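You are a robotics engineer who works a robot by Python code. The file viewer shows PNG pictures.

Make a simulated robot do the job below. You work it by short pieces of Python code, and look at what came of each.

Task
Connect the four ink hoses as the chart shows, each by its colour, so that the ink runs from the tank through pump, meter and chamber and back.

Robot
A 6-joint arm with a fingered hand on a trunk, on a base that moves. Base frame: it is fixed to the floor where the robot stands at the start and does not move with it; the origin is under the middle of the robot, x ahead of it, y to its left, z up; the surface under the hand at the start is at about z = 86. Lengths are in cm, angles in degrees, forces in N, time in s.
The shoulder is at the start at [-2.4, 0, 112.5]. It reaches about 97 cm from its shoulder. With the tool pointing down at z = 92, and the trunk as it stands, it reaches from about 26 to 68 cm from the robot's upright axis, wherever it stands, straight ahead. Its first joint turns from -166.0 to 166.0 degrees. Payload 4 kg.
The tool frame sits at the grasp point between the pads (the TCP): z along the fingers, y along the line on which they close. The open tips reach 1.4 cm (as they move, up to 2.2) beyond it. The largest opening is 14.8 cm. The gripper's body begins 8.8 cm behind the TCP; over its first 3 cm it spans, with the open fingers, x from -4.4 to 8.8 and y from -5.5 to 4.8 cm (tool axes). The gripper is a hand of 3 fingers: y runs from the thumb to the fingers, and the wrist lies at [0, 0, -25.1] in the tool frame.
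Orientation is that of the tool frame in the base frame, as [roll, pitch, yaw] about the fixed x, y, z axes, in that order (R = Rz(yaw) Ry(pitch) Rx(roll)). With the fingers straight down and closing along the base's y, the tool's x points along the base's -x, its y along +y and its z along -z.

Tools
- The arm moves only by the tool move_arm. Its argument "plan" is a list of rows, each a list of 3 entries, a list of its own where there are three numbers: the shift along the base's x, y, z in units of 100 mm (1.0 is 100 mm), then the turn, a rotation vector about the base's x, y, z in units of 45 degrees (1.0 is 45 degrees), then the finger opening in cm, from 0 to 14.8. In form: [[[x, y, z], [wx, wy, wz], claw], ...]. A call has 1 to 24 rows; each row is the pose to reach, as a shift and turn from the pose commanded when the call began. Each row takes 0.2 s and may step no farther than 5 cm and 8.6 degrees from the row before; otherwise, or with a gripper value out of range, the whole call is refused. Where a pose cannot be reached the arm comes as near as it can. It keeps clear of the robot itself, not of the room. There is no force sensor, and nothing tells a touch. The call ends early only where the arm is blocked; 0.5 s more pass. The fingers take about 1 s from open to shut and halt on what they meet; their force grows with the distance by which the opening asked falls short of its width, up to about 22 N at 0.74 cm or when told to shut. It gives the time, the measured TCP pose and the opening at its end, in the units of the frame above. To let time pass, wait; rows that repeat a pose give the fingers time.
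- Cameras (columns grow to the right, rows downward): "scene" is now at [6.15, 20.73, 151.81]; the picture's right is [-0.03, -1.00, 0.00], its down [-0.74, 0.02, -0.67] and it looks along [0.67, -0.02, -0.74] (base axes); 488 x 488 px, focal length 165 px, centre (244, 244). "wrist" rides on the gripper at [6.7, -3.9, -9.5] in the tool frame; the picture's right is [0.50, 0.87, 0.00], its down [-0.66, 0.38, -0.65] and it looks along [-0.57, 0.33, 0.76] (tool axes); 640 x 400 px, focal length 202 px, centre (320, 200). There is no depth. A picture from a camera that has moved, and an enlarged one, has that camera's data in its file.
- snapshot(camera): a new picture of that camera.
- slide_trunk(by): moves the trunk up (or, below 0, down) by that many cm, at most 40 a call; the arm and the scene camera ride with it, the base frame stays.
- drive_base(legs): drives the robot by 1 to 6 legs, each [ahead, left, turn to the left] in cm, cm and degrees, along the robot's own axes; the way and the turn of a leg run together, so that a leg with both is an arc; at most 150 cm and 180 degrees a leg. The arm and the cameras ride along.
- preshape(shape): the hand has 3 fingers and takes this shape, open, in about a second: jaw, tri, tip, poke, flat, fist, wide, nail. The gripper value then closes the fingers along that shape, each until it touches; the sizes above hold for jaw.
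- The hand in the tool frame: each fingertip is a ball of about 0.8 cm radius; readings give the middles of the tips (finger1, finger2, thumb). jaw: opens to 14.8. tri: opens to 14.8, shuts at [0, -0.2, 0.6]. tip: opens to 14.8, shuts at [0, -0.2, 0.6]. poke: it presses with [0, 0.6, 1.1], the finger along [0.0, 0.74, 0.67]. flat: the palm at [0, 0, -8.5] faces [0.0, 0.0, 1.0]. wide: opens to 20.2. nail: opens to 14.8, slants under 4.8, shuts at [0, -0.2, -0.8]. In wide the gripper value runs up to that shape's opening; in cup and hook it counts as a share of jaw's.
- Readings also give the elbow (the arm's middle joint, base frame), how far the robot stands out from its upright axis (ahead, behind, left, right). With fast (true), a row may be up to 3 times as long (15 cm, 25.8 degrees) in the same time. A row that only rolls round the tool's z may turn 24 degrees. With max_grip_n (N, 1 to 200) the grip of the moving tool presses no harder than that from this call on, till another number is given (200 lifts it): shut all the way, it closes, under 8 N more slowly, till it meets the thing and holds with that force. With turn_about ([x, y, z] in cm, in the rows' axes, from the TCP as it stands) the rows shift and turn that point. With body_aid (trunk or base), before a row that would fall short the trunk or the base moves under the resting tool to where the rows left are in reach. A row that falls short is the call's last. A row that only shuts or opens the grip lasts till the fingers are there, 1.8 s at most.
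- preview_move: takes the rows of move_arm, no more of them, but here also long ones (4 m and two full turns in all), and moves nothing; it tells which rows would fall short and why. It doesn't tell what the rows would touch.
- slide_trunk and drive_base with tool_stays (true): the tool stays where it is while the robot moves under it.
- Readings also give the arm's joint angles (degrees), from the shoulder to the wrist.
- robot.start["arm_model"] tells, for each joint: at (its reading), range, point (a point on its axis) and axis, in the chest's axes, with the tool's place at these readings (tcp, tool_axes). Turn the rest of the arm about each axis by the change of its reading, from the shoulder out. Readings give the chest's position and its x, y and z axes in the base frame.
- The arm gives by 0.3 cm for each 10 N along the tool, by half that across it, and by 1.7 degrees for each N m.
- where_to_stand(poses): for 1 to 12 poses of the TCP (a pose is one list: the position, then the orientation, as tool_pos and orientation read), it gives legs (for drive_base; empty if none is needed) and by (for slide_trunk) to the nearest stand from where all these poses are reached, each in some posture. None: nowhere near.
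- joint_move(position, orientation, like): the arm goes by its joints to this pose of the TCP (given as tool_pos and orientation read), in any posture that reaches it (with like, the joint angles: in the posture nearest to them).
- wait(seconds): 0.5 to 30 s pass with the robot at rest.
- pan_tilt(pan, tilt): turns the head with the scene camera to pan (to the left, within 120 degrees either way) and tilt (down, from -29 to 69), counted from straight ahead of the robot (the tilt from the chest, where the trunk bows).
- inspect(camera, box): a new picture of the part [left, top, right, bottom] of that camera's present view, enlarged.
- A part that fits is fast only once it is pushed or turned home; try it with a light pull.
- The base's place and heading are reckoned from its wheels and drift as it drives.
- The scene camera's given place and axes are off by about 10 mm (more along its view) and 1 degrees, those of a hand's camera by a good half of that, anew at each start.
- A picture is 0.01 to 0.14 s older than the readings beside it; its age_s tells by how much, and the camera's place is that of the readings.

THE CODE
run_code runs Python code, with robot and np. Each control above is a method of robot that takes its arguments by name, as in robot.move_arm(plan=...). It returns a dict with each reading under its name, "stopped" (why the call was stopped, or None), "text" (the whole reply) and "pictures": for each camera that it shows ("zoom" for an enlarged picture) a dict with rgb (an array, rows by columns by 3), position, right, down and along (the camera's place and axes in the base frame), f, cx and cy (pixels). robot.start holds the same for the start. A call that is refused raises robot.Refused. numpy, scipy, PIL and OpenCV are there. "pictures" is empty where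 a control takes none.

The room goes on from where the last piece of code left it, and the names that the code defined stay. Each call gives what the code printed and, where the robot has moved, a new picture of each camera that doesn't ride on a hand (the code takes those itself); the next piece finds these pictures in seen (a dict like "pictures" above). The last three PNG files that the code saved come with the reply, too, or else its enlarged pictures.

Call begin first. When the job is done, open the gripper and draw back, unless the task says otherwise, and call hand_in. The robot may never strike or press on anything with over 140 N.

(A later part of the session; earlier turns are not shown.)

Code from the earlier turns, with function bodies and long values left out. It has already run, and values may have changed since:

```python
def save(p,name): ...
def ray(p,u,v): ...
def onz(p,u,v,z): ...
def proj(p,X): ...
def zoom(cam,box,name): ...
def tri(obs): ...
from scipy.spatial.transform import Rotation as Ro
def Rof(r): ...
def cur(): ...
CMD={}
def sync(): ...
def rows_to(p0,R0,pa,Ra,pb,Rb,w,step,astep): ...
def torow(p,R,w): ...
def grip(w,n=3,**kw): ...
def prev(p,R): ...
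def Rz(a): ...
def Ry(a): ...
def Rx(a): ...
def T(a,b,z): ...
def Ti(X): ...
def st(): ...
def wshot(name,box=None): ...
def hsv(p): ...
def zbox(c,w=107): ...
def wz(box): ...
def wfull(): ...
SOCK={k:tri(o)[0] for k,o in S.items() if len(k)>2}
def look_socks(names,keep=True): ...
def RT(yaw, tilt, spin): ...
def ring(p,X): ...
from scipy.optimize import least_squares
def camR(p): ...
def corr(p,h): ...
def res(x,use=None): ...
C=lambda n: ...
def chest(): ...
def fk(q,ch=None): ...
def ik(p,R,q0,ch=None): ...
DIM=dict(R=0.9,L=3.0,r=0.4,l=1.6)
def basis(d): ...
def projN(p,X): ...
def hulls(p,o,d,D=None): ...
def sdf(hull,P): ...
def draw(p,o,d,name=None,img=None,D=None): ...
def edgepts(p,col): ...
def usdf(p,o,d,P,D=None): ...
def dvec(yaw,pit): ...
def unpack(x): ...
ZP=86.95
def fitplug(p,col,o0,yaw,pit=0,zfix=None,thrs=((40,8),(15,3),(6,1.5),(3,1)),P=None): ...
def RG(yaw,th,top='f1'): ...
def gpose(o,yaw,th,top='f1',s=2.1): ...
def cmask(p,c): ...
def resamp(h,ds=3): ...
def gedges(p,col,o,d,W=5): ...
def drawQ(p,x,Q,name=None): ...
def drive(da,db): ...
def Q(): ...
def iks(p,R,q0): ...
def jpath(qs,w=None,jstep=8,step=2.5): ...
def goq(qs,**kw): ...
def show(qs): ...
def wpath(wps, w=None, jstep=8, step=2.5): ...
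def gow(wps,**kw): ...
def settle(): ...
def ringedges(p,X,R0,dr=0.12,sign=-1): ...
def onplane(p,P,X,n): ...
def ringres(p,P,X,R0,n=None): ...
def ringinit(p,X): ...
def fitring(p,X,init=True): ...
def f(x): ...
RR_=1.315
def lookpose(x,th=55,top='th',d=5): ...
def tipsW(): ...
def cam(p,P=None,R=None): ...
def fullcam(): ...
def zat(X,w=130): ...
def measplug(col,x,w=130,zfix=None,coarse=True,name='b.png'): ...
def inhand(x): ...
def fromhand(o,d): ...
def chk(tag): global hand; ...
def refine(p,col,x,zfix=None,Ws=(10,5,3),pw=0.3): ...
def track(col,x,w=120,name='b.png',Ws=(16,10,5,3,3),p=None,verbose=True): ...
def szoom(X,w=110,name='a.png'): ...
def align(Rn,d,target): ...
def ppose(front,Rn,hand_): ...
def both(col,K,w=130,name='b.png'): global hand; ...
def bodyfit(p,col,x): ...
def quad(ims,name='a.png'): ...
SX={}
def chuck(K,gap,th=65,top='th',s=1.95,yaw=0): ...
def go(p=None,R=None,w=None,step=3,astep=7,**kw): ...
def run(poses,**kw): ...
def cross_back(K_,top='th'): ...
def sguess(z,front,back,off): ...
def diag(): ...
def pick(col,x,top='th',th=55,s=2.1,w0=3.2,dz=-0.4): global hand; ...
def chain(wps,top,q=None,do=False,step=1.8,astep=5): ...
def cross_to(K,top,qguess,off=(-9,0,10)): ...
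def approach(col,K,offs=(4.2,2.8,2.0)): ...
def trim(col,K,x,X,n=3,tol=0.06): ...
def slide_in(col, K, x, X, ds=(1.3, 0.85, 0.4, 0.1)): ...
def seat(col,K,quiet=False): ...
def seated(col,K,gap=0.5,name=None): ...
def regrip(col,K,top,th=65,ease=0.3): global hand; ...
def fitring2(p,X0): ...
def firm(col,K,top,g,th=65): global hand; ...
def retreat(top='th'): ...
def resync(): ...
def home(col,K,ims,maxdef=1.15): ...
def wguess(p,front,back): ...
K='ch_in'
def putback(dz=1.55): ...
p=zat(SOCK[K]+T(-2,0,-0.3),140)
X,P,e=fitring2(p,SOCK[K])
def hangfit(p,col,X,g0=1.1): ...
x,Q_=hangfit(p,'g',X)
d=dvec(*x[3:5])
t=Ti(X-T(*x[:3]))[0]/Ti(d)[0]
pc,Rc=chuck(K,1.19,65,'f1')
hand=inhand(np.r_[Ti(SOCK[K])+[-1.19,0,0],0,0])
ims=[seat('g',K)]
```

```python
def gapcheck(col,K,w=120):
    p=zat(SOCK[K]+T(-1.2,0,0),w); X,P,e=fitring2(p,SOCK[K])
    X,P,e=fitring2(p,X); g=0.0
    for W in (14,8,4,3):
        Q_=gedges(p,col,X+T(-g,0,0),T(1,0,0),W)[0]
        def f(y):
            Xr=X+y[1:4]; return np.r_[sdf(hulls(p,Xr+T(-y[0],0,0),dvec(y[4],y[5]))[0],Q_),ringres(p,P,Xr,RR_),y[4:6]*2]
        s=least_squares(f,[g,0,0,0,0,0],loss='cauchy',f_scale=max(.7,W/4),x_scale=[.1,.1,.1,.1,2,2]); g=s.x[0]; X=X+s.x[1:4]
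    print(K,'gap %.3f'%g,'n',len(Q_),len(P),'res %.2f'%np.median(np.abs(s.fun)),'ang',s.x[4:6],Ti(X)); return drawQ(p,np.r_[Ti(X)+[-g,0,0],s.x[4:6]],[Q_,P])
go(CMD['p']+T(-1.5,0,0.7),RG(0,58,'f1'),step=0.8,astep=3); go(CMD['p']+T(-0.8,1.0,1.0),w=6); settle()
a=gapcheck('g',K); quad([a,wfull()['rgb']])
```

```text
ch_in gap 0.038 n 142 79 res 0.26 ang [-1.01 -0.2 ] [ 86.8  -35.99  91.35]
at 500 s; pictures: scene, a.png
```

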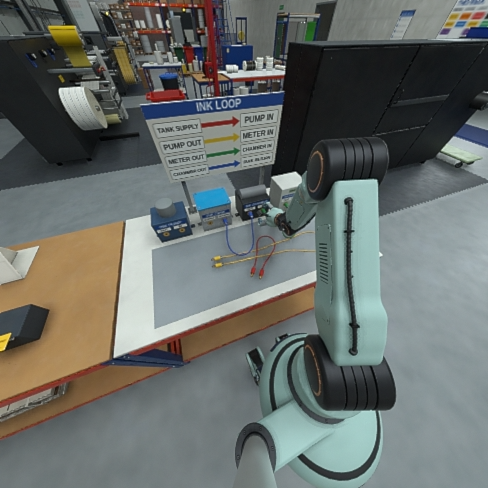

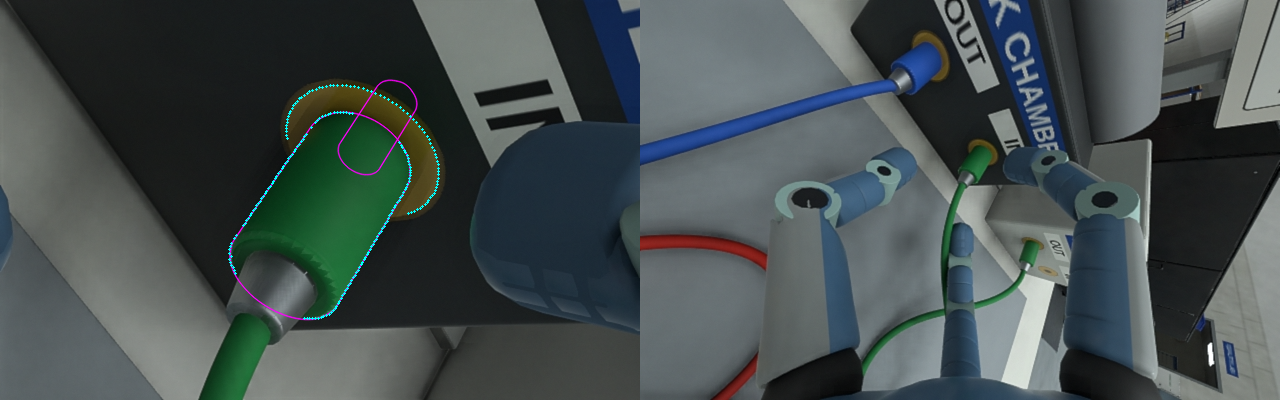

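```python
go(CMD['p']+T(-2.5,0,4),step=1.5)
chain([((75,-35,104),25,55),((68,-30,105),60,45),((64,-22,104),84,20)],'f1',do=True,step=3,astep=6); st()
go(T(60,-20,104),RT(0,0,0),w=13); settle(); st()
pw_=cam(wshot('c')); z=szoom(T(66,-25,88),160)
```

```text
(75, -35, 104) 25 55 [ 37.35  20.66   0.   114.98  89.92  49.07 -71.04] maxstep 12.5 set()
(68, -30, 105) 60 45 [ 37.57  21.49   0.   104.15  55.07  67.67 -67.05] maxstep 6.2 set()
(64, -22, 104) 84 20 [ 18.48  13.8    0.   105.85  25.76  59.69 -55.07] maxstep 5.3 set()
T [ 63.94 -23.36 105.03] ori [169.6, -17.0, 137.6] w 5.99 j [18.2, 13.7, 0.0, 105.6, 25.6, 59.7, -54.7] t 505.7 [[3.3, 1.97, 0.6], [-3.32, 1.84, 0.63], [-0.02, -3.85, 0.6]]
T [ 60.1  -19.95 104.21] ori [180.0, 0.1, 172.0] w 13.01 j [3.0, 6.7, 0.0, 114.5, 0.6, 51.1, -61.4] t 507.9 [[6.33, 3.62, 0.57], [-6.27, 3.57, 0.62], [0.02, -7.26, 0.56]]
at 508 s; pictures: scene, c.png, a.png
```

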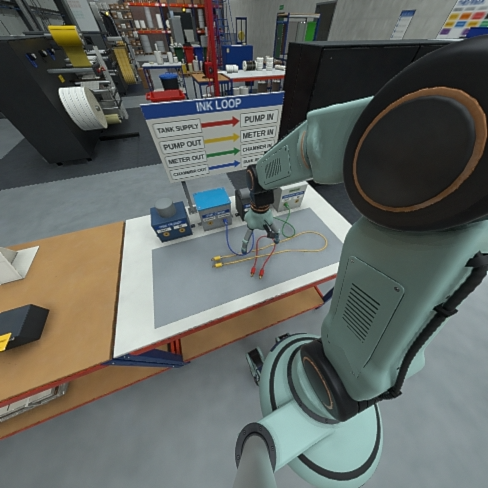

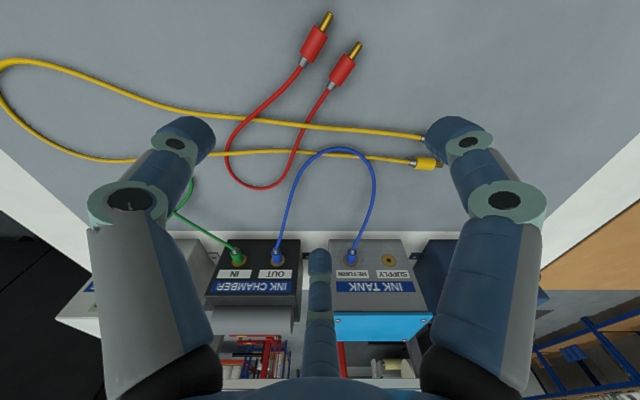

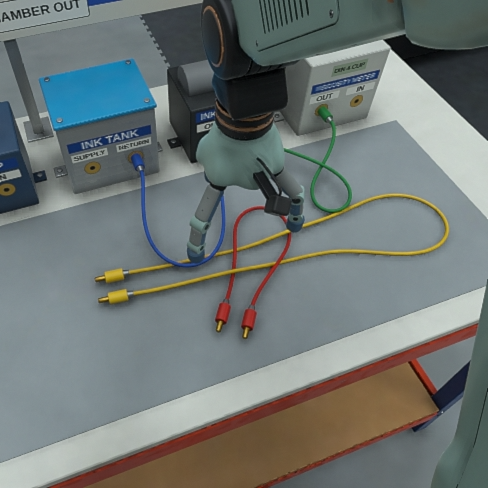

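```python
x=np.array([64.08,-2.47,ZP,83.8,0])
go(T(60,-10,102),w=6)
Rup=RG(x[3],0,'th'); print(Ro.from_matrix(Rup@CMD['R'].T).as_rotvec(degrees=True))
# turn clockwise about the vertical to bring the thumb round
for a in (-52,-104,-156):
    go(T(60,-10,102),Rz(a)@RT(0,0,0))
go(T(60,-10,102),Rup); st()
chain([((63,-4,95),x[3],50)],'th',do=True,step=3,astep=7)
go(*lookpose(x,top='th',d=4.5)); settle(); st(); diag()
x,p=measplug('y',x,w=140); wshot('c')
q=chain([((62,-3,92),90,55),((52,-8,97),125,52),((46,-18,100),165,48),((45,-32,104),205,48),((48,-50,110),245,50),((60,-60,114),272,48),((70,-60,113),292,45)],'th')
print(iks(*gpose(SOCK['m_in'],0,62,'th'),[45,50,0,90,-60,-45,-140]))
```

```text
[   0.    -0.  -156.2]
T [ 60.1   -9.96 102.04] ori [180.0, 0.0, 16.2] w 5.95 j [-11.3, 10.0, 0.0, 113.9, -2.1, 48.7, 110.3] t 515.7 [[3.29, 1.91, 0.65], [-3.24, 1.89, 0.59], [0.04, -3.77, 0.6]]
(63, -4, 95) 83.8 50 [  9.59  26.81   0.   118.79  68.86  56.71  32.72] maxstep 11.3 set()
T [67.07 -6.11 91.23] ori [-124.9, 0.2, 16.0] w 5.94 j [10.5, 39.2, 0.0, 108.7, 72.3, 60.8, 28.6] t 519.3 [[3.29, 1.91, 0.65], [-3.24, 1.89, 0.59], [0.04, -3.77, 0.6]]
read-cmd [-0.04  0.11  0.04] rot [0.12 0.19 0.1 ] cam-cmdcam [ 0.03 -0.07 -0.1 ] [-0.03  0.15  0.03] fk [-0.01  0.13  0.09]
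plug [64.12 -2.47 87.12 82.61  0.84] [116, 44] 0.18
(62, -3, 92) 90 55 [  9.94  34.31   0.   115.51  68.75  62.12  25.39] maxstep 1.8 set()
(52, -8, 97) 125 52 [  9.97  28.68   0.   110.99  37.1   77.64  23.07] maxstep 4.8 set()
(46, -18, 100) 165 48 [  6.86  24.83   0.   108.13   8.01  87.18   5.64] maxstep 3.5 set()
(45, -32, 104) 205 48 [  7.21  18.17   0.   111.43 -21.43  86.62 -20.79] maxstep 3.7 set()
(48, -50, 110) 245 50 [ 19.45   7.     0.   118.59 -52.35  67.32 -52.47] maxstep 3.0 set()
(60, -60, 114) 272 48 [ 29.66  10.88   0.   104.69 -56.02  46.41 -82.5 ] maxstep 4.0 set()
(70, -60, 113) 292 45 [  30.29   16.63    0.     96.09  -47.08   33.44 -105.13] maxstep 4.8 set()
(array([  42.28,   54.14,    0.  ,   79.83,  -68.27,  -41.05, -134.25]), 0.0, [])
at 519 s; pictures: scene, b.png, c.png
```

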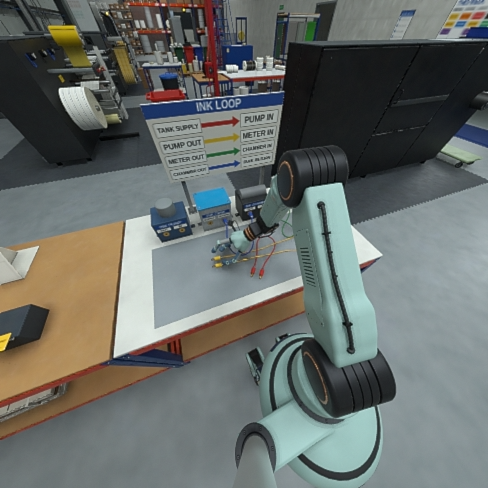

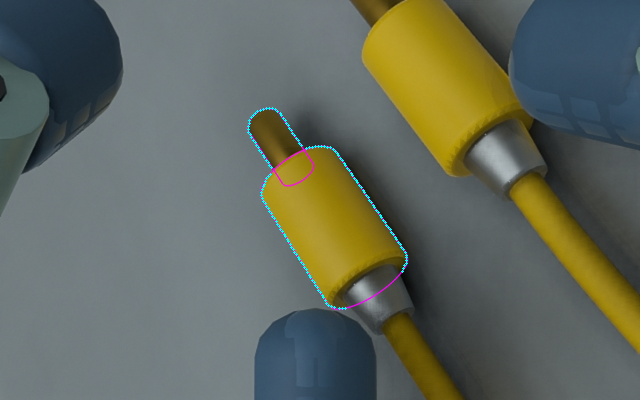

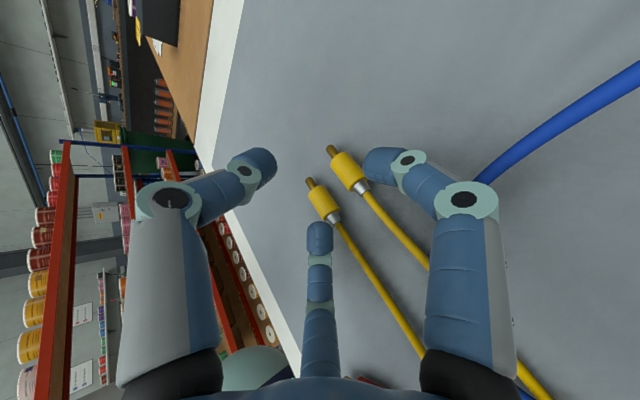

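```python
pick('y',x,top='th',w0=3.0,dz=-0.45)
```

```text
T [63.87 -4.58 88.12] ori [-124.9, 0.1, 14.9] w 2.95 j [9.0, 41.0, 0.0, 115.1, 79.4, 57.7, 19.5] t 522.8 [[1.98, 0.93, 0.56], [-2.05, 0.85, 0.54], [-0.06, -2.31, 0.62]]
T [63.92 -4.5  88.01] ori [-124.9, 0.0, 14.8] w 1.04 j [8.9, 41.1, 0.0, 115.1, 79.5, 57.7, 19.4] t 525.0 [[1.53, 0.6, 0.62], [-1.43, 0.64, 0.71], [0.02, -1.06, 0.45]]
T [63.96 -4.42 89.72] ori [-125.0, 0.1, 14.8] w 0.93 j [9.0, 38.8, 0.0, 115.8, 78.4, 58.0, 21.4] t 527.1 [[1.42, 0.54, 0.61], [-1.43, 0.64, 0.71], [0.02, -0.87, 0.5]]
plug [64.02 -2.33 88.45 81.36 -4.58] [83, 52] 0.37
hand (array([-0.11, -0.36,  2.38]), array([ 0.02, -0.51,  0.86]))
at 527 s; pictures: scene, b.png
```

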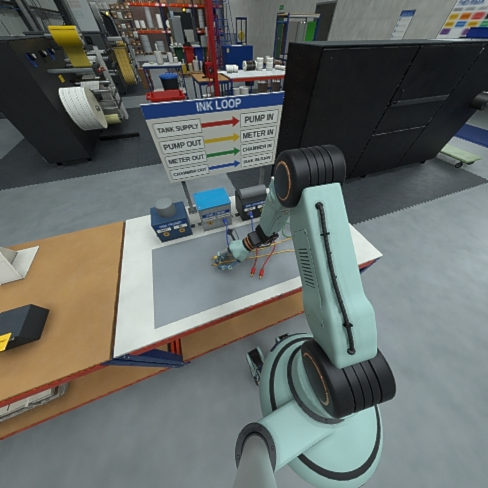

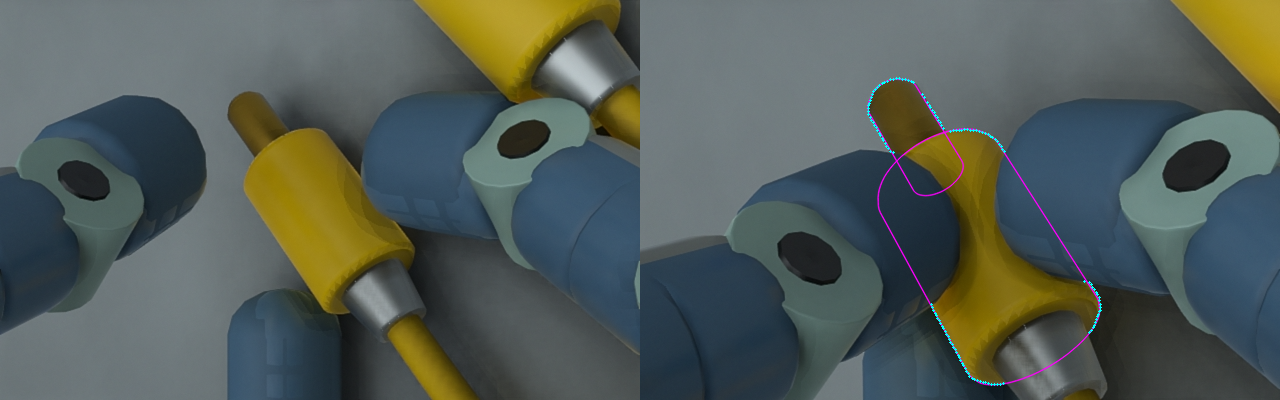

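```python
chain([((62,-3,93),88,55),((53,-6,99),110,52)],'th',do=True,step=1.2,astep=4); szoom(T(58,-24,90),120,name='a.png')
chain([((44,-10,103),125,50)],'th',do=True,step=1.0,astep=4); szoom(T(56,-24,90),130,name='b.png'); st()
```

```text
(62, -3, 93) 88 55 [ 10.1   32.35   0.   117.28  70.21  61.56  25.92] maxstep 1.7 set()
(53, -6, 99) 110 52 [ 11.62  22.5    0.   118.7   47.36  72.14  27.57] maxstep 2.9 set()
(44, -10, 103) 125 50 [ 14.24  12.51   0.   125.35  33.36  78.88  21.95] maxstep 1.3 set()
T [ 45.23 -11.54 104.36] ori [-130.2, 0.2, 57.2] w 0.84 j [13.9, 12.4, 0.0, 124.9, 33.3, 79.1, 22.6] t 533.6 [[1.4, 0.67, 0.7], [-1.43, 0.64, 0.71], [0.01, -0.75, 0.38]]
at 534 s; pictures: scene, a.png, b.png
```

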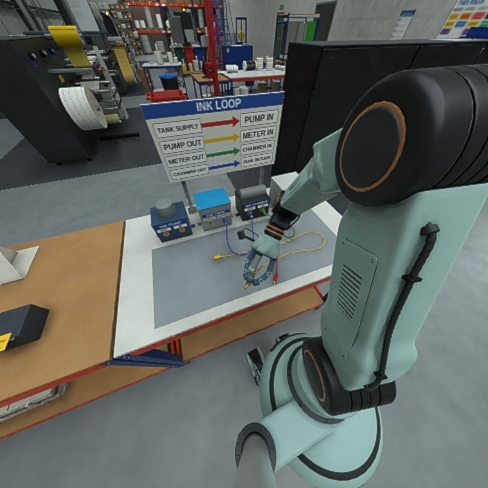

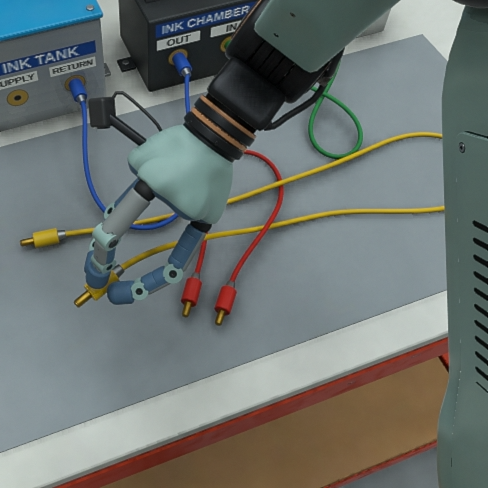

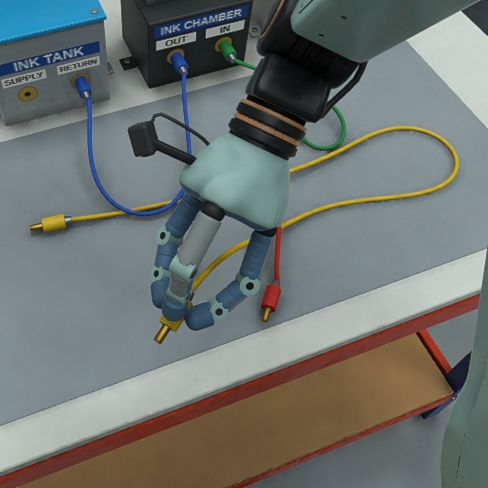

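```python
x1,p2=track('y',fromhand(*hand)); print(inhand(x1)); wshot('c')
```

```text
plug [ 43.84 -10.   102.76 123.49  -8.93] [81, 58] 0.28
(array([-0.13, -0.25,  2.44]), array([ 0.03, -0.52,  0.86]))
at 534 s; pictures: b.png, c.png
```

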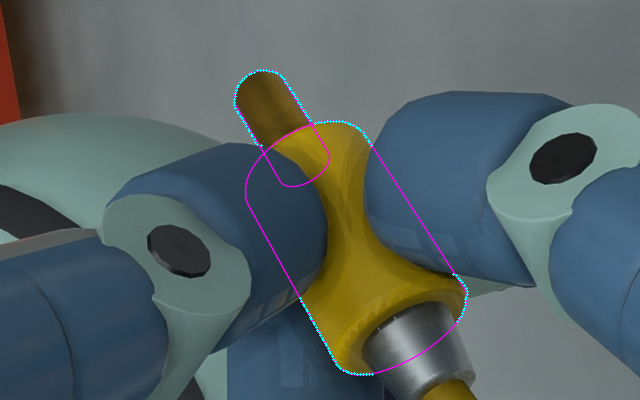

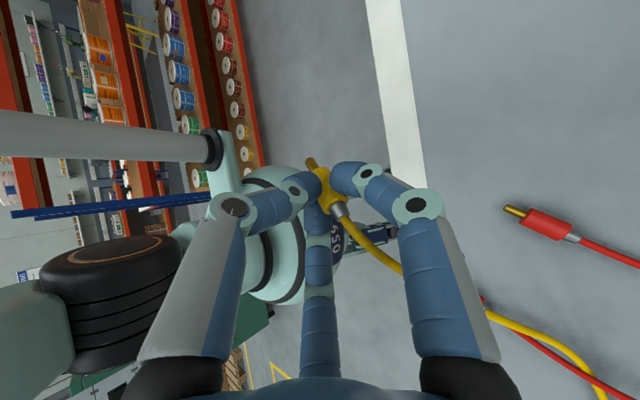

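```python
wshot('c',[460,285,640,398]); szoom(T(56,-27,88),70)
```

```text
at 534 s; pictures: c.png, a.png
```

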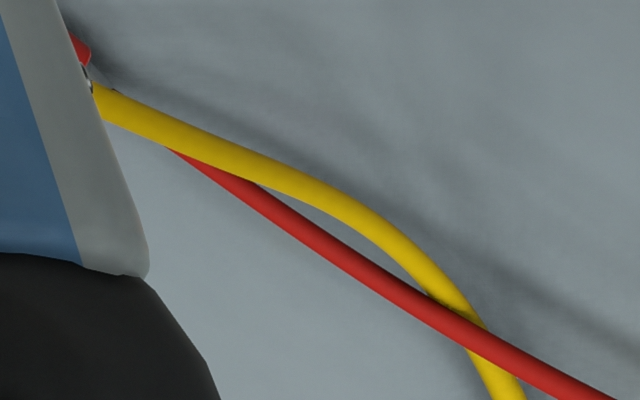

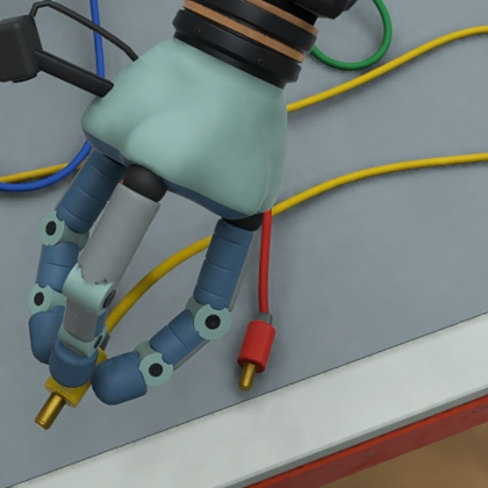

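```python
chain([((47,-20,110),165,46),((48,-34,114),205,46)],'th',do=True,step=1.2,astep=4); st(); szoom(T(58,-32,90),130,name='a.png'); wshot('b')
chain([((50,-50,116),240,48)],'th',do=True,step=1.2,astep=4); szoom(T(58,-36,90),130,name='c.png'); st()
```

```text
(47, -20, 110) 165 46 [  9.3   15.91   0.   101.92   6.39 100.45   5.55] maxstep 2.6 set()
(48, -34, 114) 205 46 [  9.99  13.06   0.    99.04 -22.53 100.16 -29.5 ] maxstep 3.0 set()
T [ 49.82 -32.99 115.21] ori [-134.1, -0.2, 136.9] w 0.89 j [9.8, 13.3, 0.0, 98.4, -22.2, 100.7, -29.5] t 539.5 [[1.54, 0.73, 0.72], [-1.4, 0.69, 0.61], [-0.02, -0.81, 0.43]]
(50, -50, 116) 240 48 [ 20.28   6.62   0.   106.45 -45.6   77.09 -60.81] maxstep 2.6 set()
T [ 51.05 -48.19 117.26] ori [-132.1, -0.3, 172.2] w 0.94 j [20.1, 6.7, 0.0, 106.2, -45.4, 77.4, -61.2] t 543.0 [[1.43, 0.72, 0.65], [-1.4, 0.69, 0.61], [-0.02, -0.81, 0.43]]
at 543 s; pictures: scene, a.png, b.png, c.png
```

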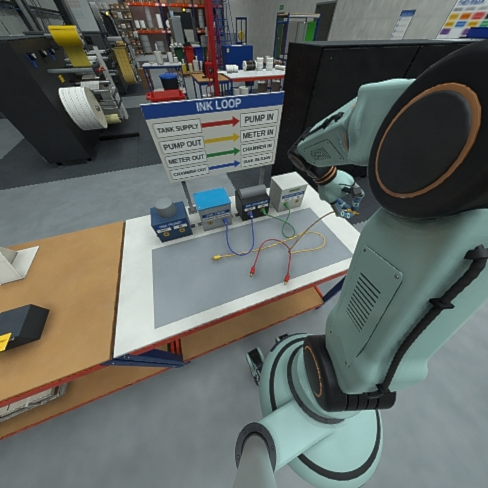

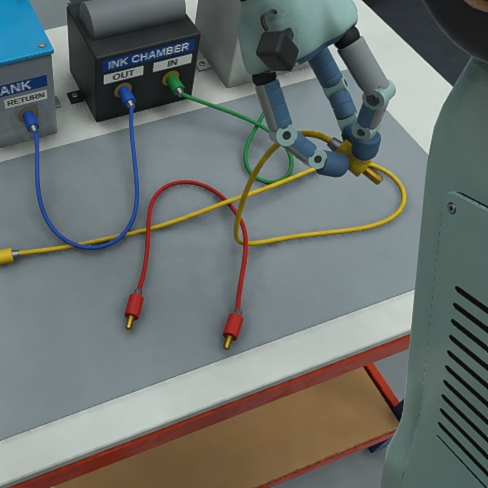

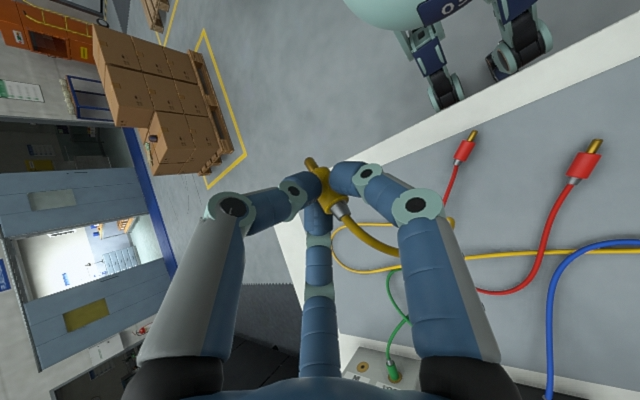

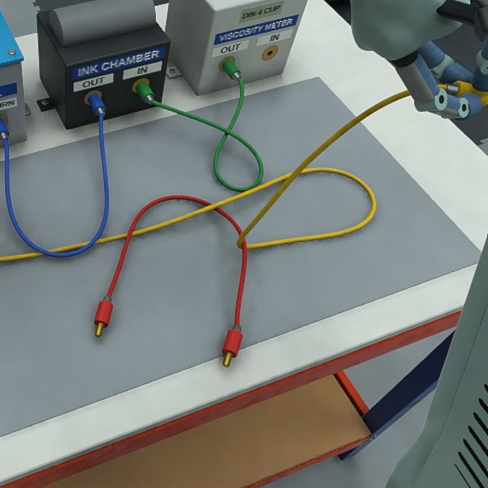

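```python
chain([((48,-34,113),205,46),((46,-20,109),165,46),((43,-9,104),130,50)],'th',do=True,step=1.3,astep=4); st(); szoom(T(54,-20,90),130,name='a.png')
x1,p2=track('y',fromhand(*hand)); print(inhand(x1)); wshot('c')
```

```text
(48, -34, 113) 205 46 [  9.95  13.69   0.    99.88 -22.42  98.82 -28.9 ] maxstep 3.0 set()
(46, -20, 109) 165 46 [  9.42  15.37   0.   104.69   6.27  98.24   5.19] maxstep 3.2 set()
(43, -9, 104) 130 50 [ 11.    11.31   0.   124.79  31.62  80.64  22.24] maxstep 2.7 set()
T [ 44.25 -10.46 105.18] ori [-130.1, -0.1, 61.9] w 0.88 j [11.0, 11.3, 0.0, 124.8, 31.8, 80.6, 22.3] t 552.3 [[1.43, 0.72, 0.65], [-1.33, 0.63, 0.71], [-0.02, -0.81, 0.43]]
plug [ 42.84  -9.02 103.71 128.44  -7.53] [77, 58] 0.3
(array([-0.13, -0.21,  2.46]), array([ 0.03, -0.54,  0.84]))
at 552 s; pictures: scene, a.png, b.png, c.png
```

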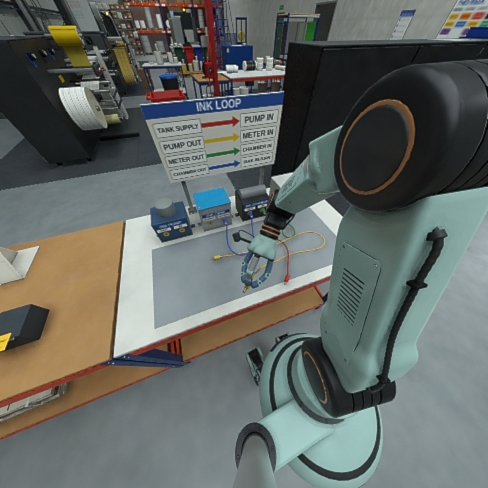

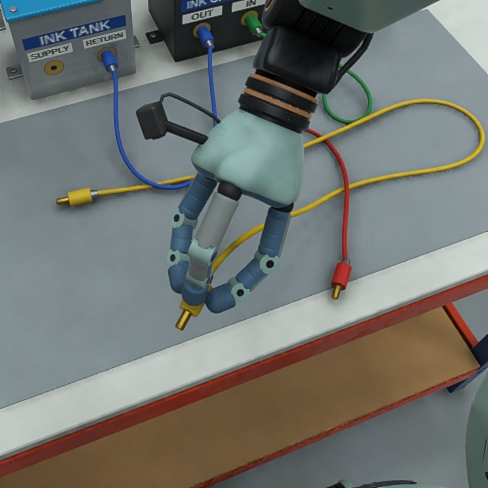

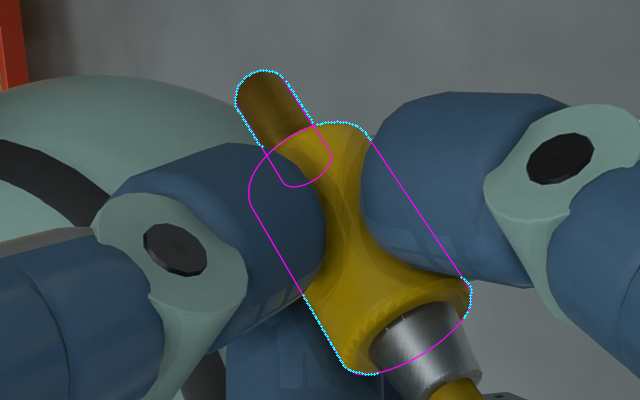

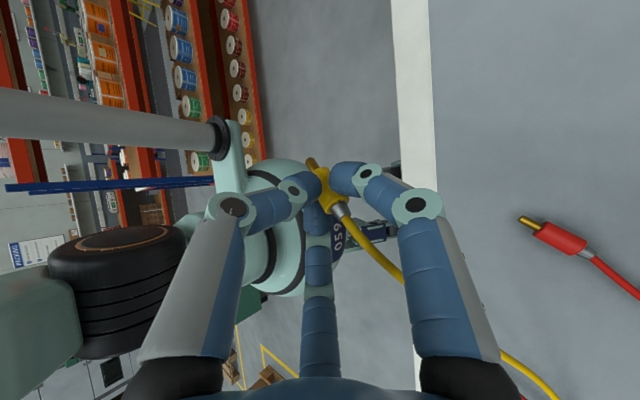

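```python
hand=inhand(x1)
chain([((43,-5,96),118,55),((45,-1,91),108,57)],'th',do=True,step=1.2,astep=4); st(); szoom(T(54,-15,90),120,name='a.png'); pw_=cam(wshot('c'))
```

```text
(43, -5, 96) 118 55 [ 10.94  22.28   0.   132.16  46.1   67.91  14.61] maxstep 2.1 set()
(45, -1, 91) 108 57 [  7.93  30.84   0.   134.1   62.19  61.23   7.37] maxstep 2.9 set()
T [45.6  -2.98 92.17] ori [-123.4, 0.0, 40.4] w 0.87 j [7.7, 30.6, 0.0, 133.8, 61.9, 61.1, 7.9] t 555.6 [[1.43, 0.72, 0.65], [-1.44, 0.63, 0.59], [-0.02, -0.72, 0.39]]
at 556 s; pictures: scene, a.png, c.png
```

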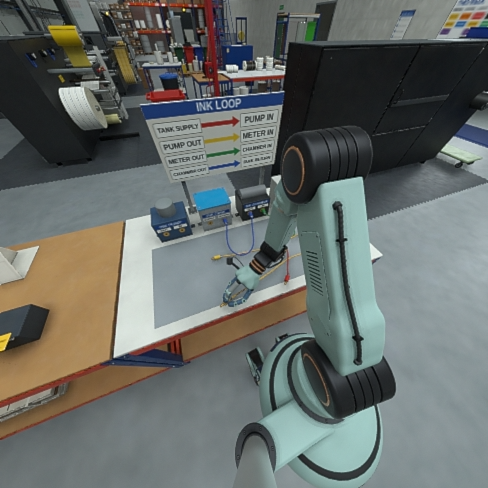

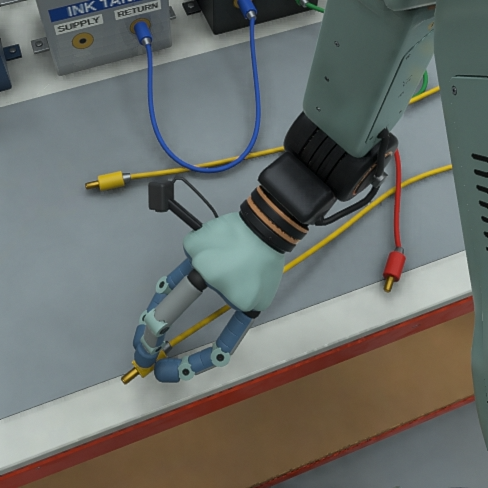

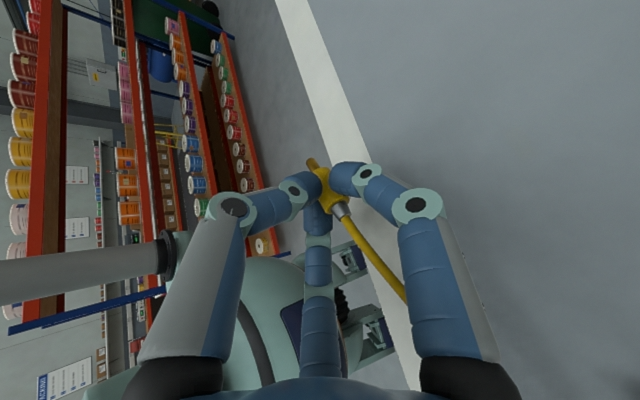

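```python
chain([((48.3,-0.5,89.5),94,56)],'th',do=True,step=1.0,astep=4)
xx=fromhand(*hand); print(xx)
go(CMD['p']+[0,0,87.05-xx[2]],step=0.5); st()
grip(3.4,4); go(CMD['p']+[0,0,5],step=1.2); 
chain([((52,-8,102),110,25)],'th',do=True,step=2.5,astep=6)
go(T(58,-14,102),RG(120,0,'th'),w=13); st()
go(T(58,-14,102),Rz(60)@RG(120,0,'th')); go(T(58,-14,100),RT(0,0,0)); settle(); st()
pw_=cam(wshot('c')); z=szoom(T(60,-20,88),150)
```

```text
(48.3, -0.5, 89.5) 94 56 [  8.85  32.08   0.   137.54  77.35  57.72   3.06] maxstep 4.1 set()
[48.16 -0.4  89.44 92.45 -1.53]
T [48.56 -2.45 88.3 ] ori [-123.7, 0.0, 26.1] w 0.84 j [8.7, 36.6, 0.0, 136.1, 79.4, 57.4, -0.6] t 558.5 [[1.43, 0.72, 0.65], [-1.4, 0.64, 0.73], [0.04, -0.75, 0.53]]
(52, -8, 102) 110 25 [  2.12   4.98   0.   124.25  28.9   56.    50.57] maxstep 8.0 set()
T [ 58.14 -13.68 102.17] ori [-179.9, 0.0, 52.0] w 12.9 j [-6.1, 6.7, 0.0, 118.6, -1.0, 47.3, 68.6] t 564.5 [[6.29, 3.54, 0.6], [-6.29, 3.57, 0.62], [-0.08, -7.35, 0.58]]
T [ 58.09 -14.08 100.01] ori [179.9, -0.2, 172.0] w 12.95 j [-5.8, 8.6, 0.0, 120.1, -0.8, 43.8, -51.8] t 569.4 [[6.29, 3.54, 0.6], [-6.29, 3.57, 0.62], [0.05, -7.33, 0.59]]
at 569 s; pictures: scene, c.png, a.png
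```

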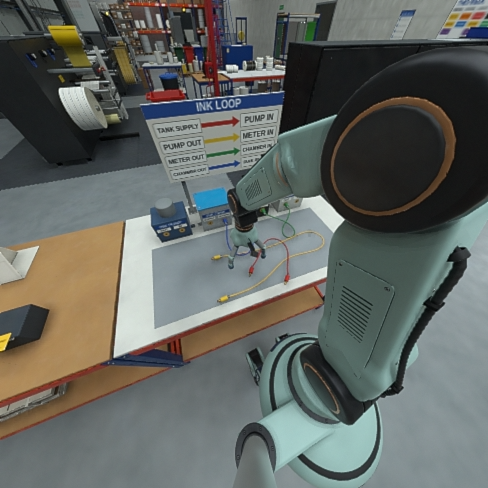

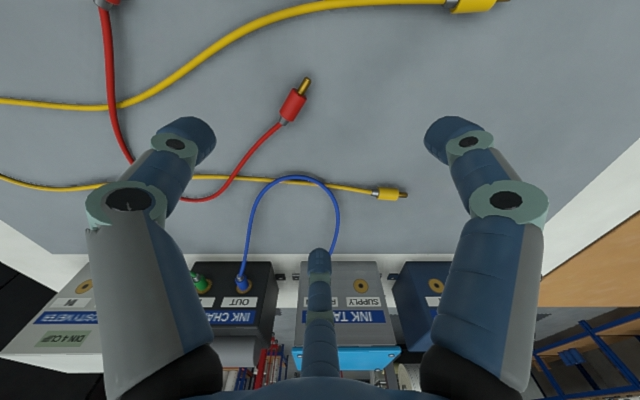

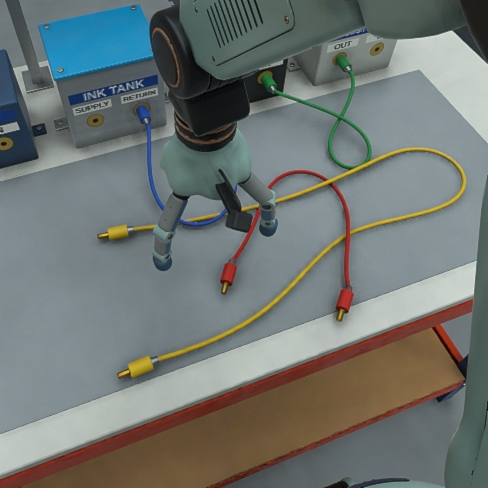

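```python
x=wguess(pw_,(298,95),(287,117)); print(x)
drive(0,-7); settle(); resync()
K='tank_sup'
print(iks(*gpose(T(*x[:3]),x[3],55,'th'),[0,55,0,80,20,90,20]),iks(*chuck(K,0.5,65,'th'),[-20,45,0,105,35,-40,150]))
go(T(58,-16,101),w=6)
def spin_to(Rt,sign):
    # upright turn about the vertical in the given sense
    a=Ro.from_matrix(Rt@CMD['R'].T).as_rotvec(degrees=True)[2]
    if a*sign<0: a+=360*sign
    R0=CMD['R'].copy(); n=int(abs(a)//60)+1
    for i in range(1,n): go(R=Rz(a*i/n)@R0)
    go(R=Rt); st()
spin_to(RG(x[3],0,'th'),-1)
chain([((x[0]+1,x[1],95),x[3],50)],'th',do=True,step=3,astep=7)
go(*lookpose(x,top='th',d=4.5)); settle(); st(); diag()
x,p=measplug('r',x,w=150); wshot('c')
```

```text
[ 55.46 -16.33  86.95 148.07   0.  ]
None [ 20.07 -25.63   0.  ] 23.8
resync [-0.02  0.04 -0.04] [ 0.04  0.04 -0.03]
(array([ 3.68, 51.41,  0.  , 86.19, 24.58, 86.37, 16.3 ]), 0.0, []) (array([-22.47,  44.34,   0.  , 106.71,  32.33, -46.92, 164.51]), 0.0, [])
T [ 57.99 -15.84 100.94] ori [-179.9, 0.0, 80.1] w 6.06 j [-13.2, 8.8, 0.0, 118.0, -2.2, 45.9, 48.4] t 575.9 [[3.13, 1.89, 0.63], [-3.31, 1.9, 0.58], [0.01, -3.79, 0.53]]
(np.float64(56.46375133207159), np.float64(-16.325488135983925), 95) 148.07068611625718 50 [ 3.01 40.3   0.   89.11 23.31 88.9  20.13] maxstep 7.1 set()
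T [ 60.16 -15.18  91.13] ori [-124.9, -0.1, 80.0] w 6.06 j [1.6, 51.1, 0.0, 79.5, 26.1, 92.1, 20.6] t 579.4 [[3.13, 1.89, 0.63], [-3.31, 1.9, 0.58], [0.01, -3.79, 0.53]]
read-cmd [ 0.    0.04 -0.06] rot [ 0.14  0.03 -0.17] cam-cmdcam [ 0.08 -0.07 -0.27] [ 0.16  0.14 -0.26] fk [-0.01 -0.    0.09]
plug [ 55.07 -16.19  87.22 143.33   0.81] [109, 41] 0.21
at 579 s; pictures: scene, b.png, c.png
```

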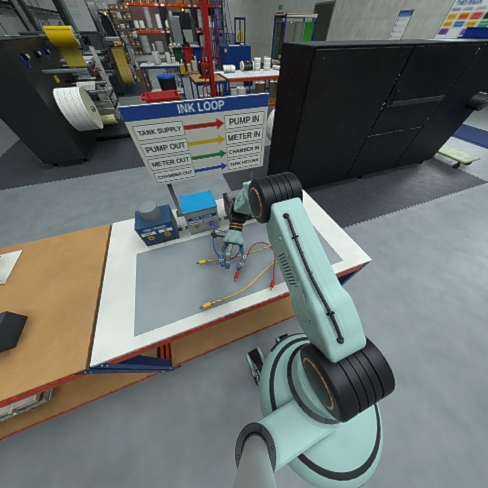

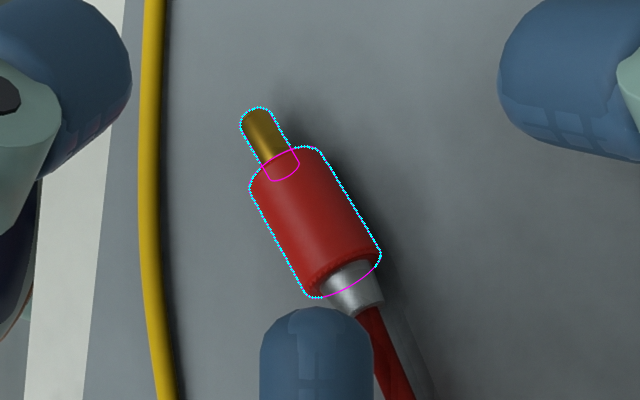

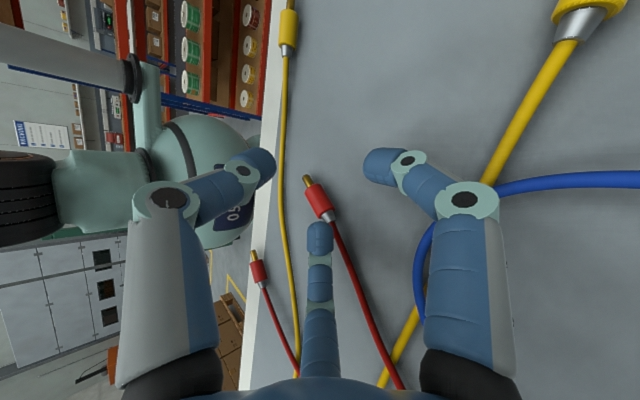

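```python
pick('r',x,top='th',w0=3.1,dz=-0.45)
q=chain([((56,-16,95),140,54),((62,-14,101),110,52),((68,-11,103),75,48),((73,-9,103),55,44)],'th')
```

```text
T [ 56.76 -17.37  88.08] ori [-124.9, -0.1, 75.7] w 3.07 j [5.3, 50.0, 0.0, 89.6, 27.3, 84.0, 16.7] t 582.6 [[2.06, 0.99, 0.59], [-2.05, 0.83, 0.48], [0.01, -2.45, 0.57]]
T [ 56.7  -17.37  87.99] ori [-124.8, -0.1, 75.4] w 1.18 j [5.3, 50.1, 0.0, 89.7, 27.3, 83.9, 16.6] t 585.0 [[1.38, 0.6, 0.57], [-1.51, 0.7, 0.62], [0.02, -1.06, 0.59]]
T [ 56.71 -17.44  89.61] ori [-125.0, -0.1, 75.5] w 1.26 j [5.3, 48.2, 0.0, 90.5, 27.3, 84.9, 17.2] t 587.5 [[1.32, 0.61, 0.59], [-1.5, 0.69, 0.65], [0.02, -0.98, 0.36]]
plug [ 54.88 -16.18  88.64 138.57  -2.45] [84, 59] 0.43
hand (array([-0.1 , -0.45,  2.34]), array([ 0.08, -0.54,  0.84]))
(56, -16, 95) 140 54 [ 5.97 40.39  0.   92.03 28.82 88.65 21.62] maxstep 2.0 set()
(62, -14, 101) 110 52 [10.92 30.    0.   99.08 45.61 80.14 36.96] maxstep 2.4 set()
(68, -11, 103) 75 48 [  7.77  18.38   0.   113.46  65.61  54.95  51.99] maxstep 3.6 set()
(73, -9, 103) 55 44 [ -0.25  15.96   0.   114.8   73.36  35.33  66.46] maxstep 4.2 set()
at 588 s; pictures: scene, b.png
```

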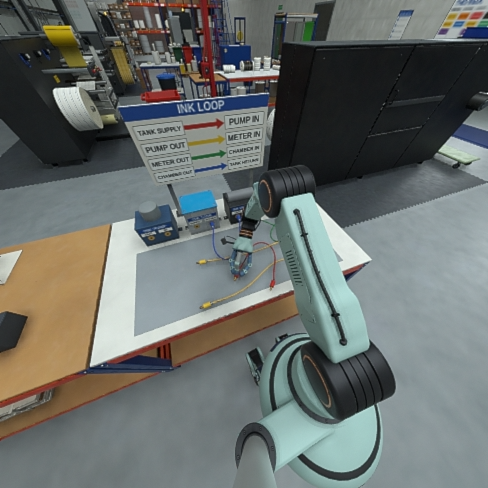

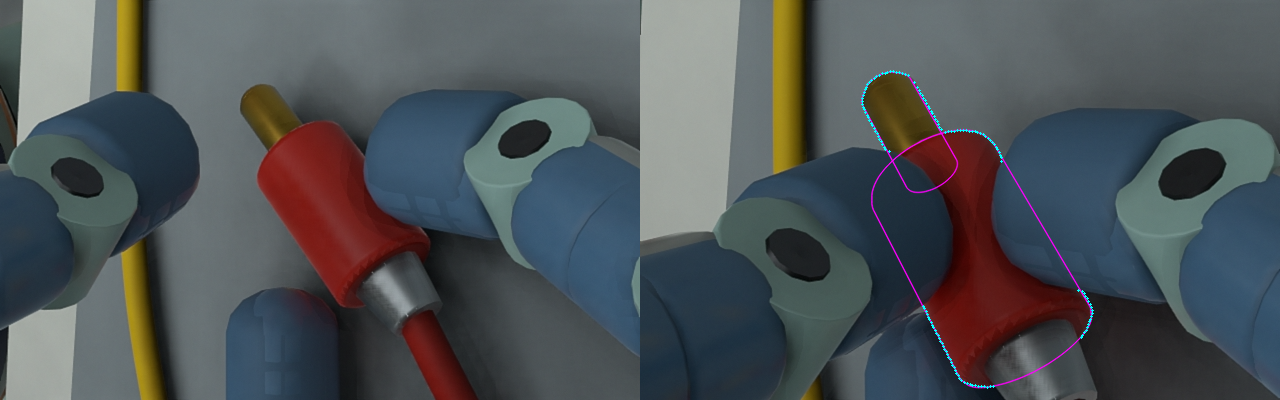

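```python
chain([((56,-16,95),140,54),((62,-14,101),110,52),((68,-11,103),75,48),((73,-9,103),55,44)],'th',do=True,step=1.5,astep=4)
x1,p2=track('r',fromhand(*hand),name=None); hand=inhand(x1); print(hand)
szoom(T(68,-18,90),130,name='c.png')
cross_to(K,'th',[-25,30,0,118,40,-35,155],off=(-9,0,8))
pt,Rt=ppose(SOCK[K]+T(-5,0,0),CMD['R'],hand); print(iks(pt,Rt,Q()))
go(pt,Rt,step=1.5); settle(); st()
x,X,n=both('r',K); szoom(T(68,-18,90),130)
```

```text
(56, -16, 95) 140 54 [ 5.97 40.39  0.   92.03 28.82 88.65 21.62] maxstep 1.6 set()
(62, -14, 101) 110 52 [10.92 30.    0.   99.08 45.61 80.14 36.96] maxstep 2.1 set()
(68, -11, 103) 75 48 [  7.77  18.38   0.   113.46  65.61  54.95  51.99] maxstep 3.2 set()
(73, -9, 103) 55 44 [ -0.25  15.96   0.   114.8   73.36  35.33  66.46] maxstep 3.5 set()
plug [ 72.95  -8.79 102.64  52.22 -14.3 ] [84, 53] 0.29
(array([-0.16, -0.38,  2.41]), array([ 0.05, -0.52,  0.85]))
[-25.56  23.95   0.   122.5   39.41 -37.03 157.18] 0.0 []
T [ 75.86  -6.48 100.5 ] ori [-121.8, -0.1, -65.3] w 1.25 j [-25.6, 23.7, 0.0, 122.5, 39.7, -36.9, 156.9] t 597.7 [[1.28, 0.65, 0.6], [-1.47, 0.63, 0.52], [0.12, -0.91, 0.33]]
(array([-22.68,  37.67,   0.  , 114.33,  31.43, -40.71, 164.23]), 0.0, [])
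T [79.98 -6.66 92.42] ori [-121.9, -0.1, -65.2] w 1.24 j [-22.5, 37.5, 0.0, 114.4, 31.4, -40.5, 164.2] t 599.8 [[1.28, 0.65, 0.6], [-1.53, 0.69, 0.61], [0.12, -0.91, 0.33]]
plug [82.11 -6.23 91.52  0.6  -0.76] [84, 54] 0.28
ring [87.29 -6.06 91.51] 120 0.16 tip-ring [-3.6  -0.14 -0.01] hand [-0.19 -0.33  2.44] [ 0.04 -0.51  0.86]
at 600 s; pictures: scene, c.png, b.png, a.png
```

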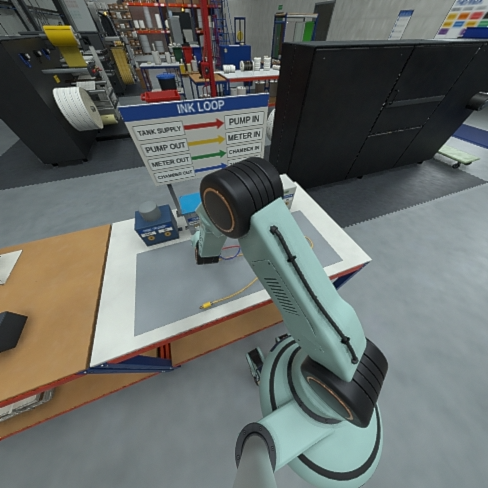

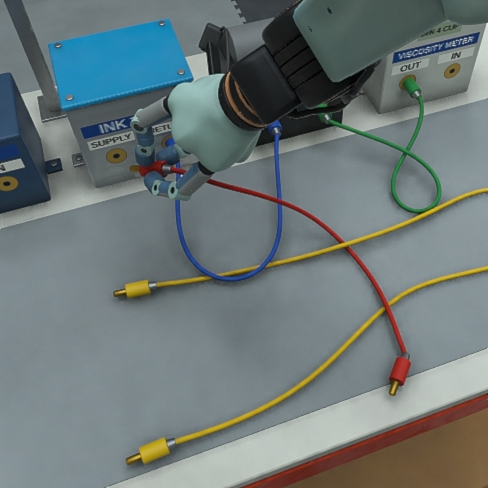

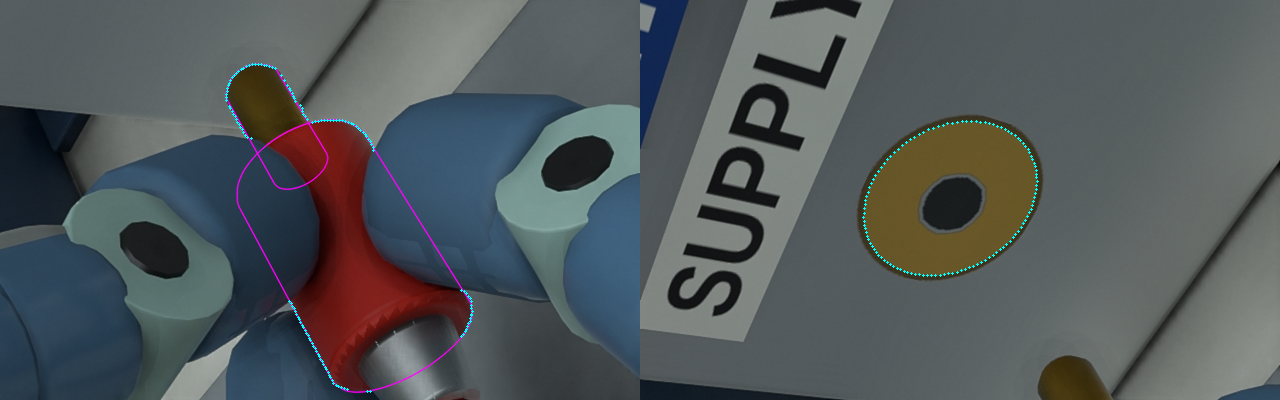

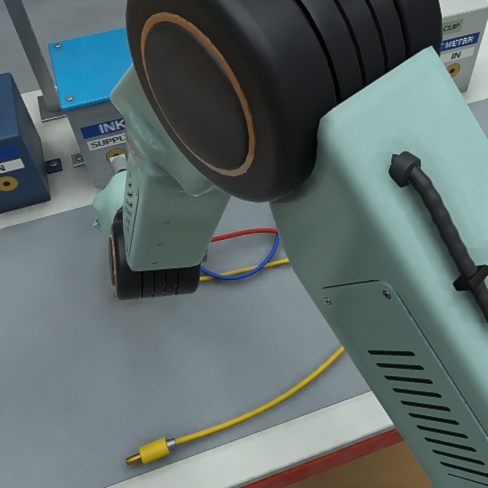

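```python
SOCK[K]=X
x,X=approach('r',K,offs=(2.9,2.05))
x,X=trim('r',K,x,X)
e=Ti(T(*x[:3])+DIM['l']*dvec(*x[3:5])-X); assert np.hypot(e[1],e[2])<0.12
slide_in('r',K,x,X,ds=(1.3,0.85,0.4))
```

```text
plug [84.4  -6.05 91.49 -0.09  0.02] [90, 56] 0.39
ring [87.22 -6.14 91.46] 120 0.3 tip-ring [-1.25  0.08  0.03] hand [-0.2  -0.32  2.46] [ 0.04 -0.51  0.86]
plug [85.17 -6.14 91.48  0.35 -0.02] [88, 59] 0.36
ring [87.22 -6.1  91.54] 107 0.31 tip-ring [-0.48 -0.03 -0.06] hand [-0.2  -0.33  2.45] [ 0.03 -0.51  0.86]
T [82.97 -6.49 92.41] ori [-120.8, 0.0, -65.9] w 1.24 j [-21.5, 40.1, 0.0, 108.7, 32.6, -38.7, 162.3] t 602.3 [[1.49, 0.52, 0.52], [-1.53, 0.69, 0.61], [0.12, -0.91, 0.33]]
plug [85.18 -6.11 91.51  0.25  0.  ] [89, 57] 0.37
ring [87.23 -6.07 91.58] 107 0.3 tip-ring [-0.48 -0.03 -0.06] hand [-0.2  -0.33  2.46] [ 0.03 -0.51  0.86]
plug [85.16 -6.1  91.57  0.55 -0.1 ] [88, 59] 0.37
ring [87.29 -6.18 91.53] 108 0.32 tip-ring [-0.55  0.1   0.04] hand [-0.2  -0.34  2.44] [ 0.03 -0.51  0.86]
plug [85.17 -6.16 91.53  0.46 -0.2 ] [88, 58] 0.36
ring [87.33 -6.15 91.6 ] 107 0.3 tip-ring [-0.58 -0.   -0.07] hand [-0.2  -0.33  2.45] [ 0.03 -0.51  0.86]
front-ring [-1.31  0.02 -0.05] slip [0.   0.01 0.  ] ringshift [ 0.01 -0.02 -0.01] 79 82 tcp err [-0.07 -0.05  0.04] w 1.17
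front-ring [-1.07  0.   -0.  ] slip [-0.07 -0.03  0.  ] ringshift [ 0.15 -0.05 -0.07] 79 73 tcp err [-0.16 -0.1   0.02] w 1.17
front-ring [-0.59  0.05 -0.1 ] slip [-0.06 -0.04  0.02] ringshift [ 0.13 -0.11  0.05] 80 58 tcp err [-0.16  0.01 -0.15] w 1.17
at 609 s; pictures: scene, b.png, a.png
```

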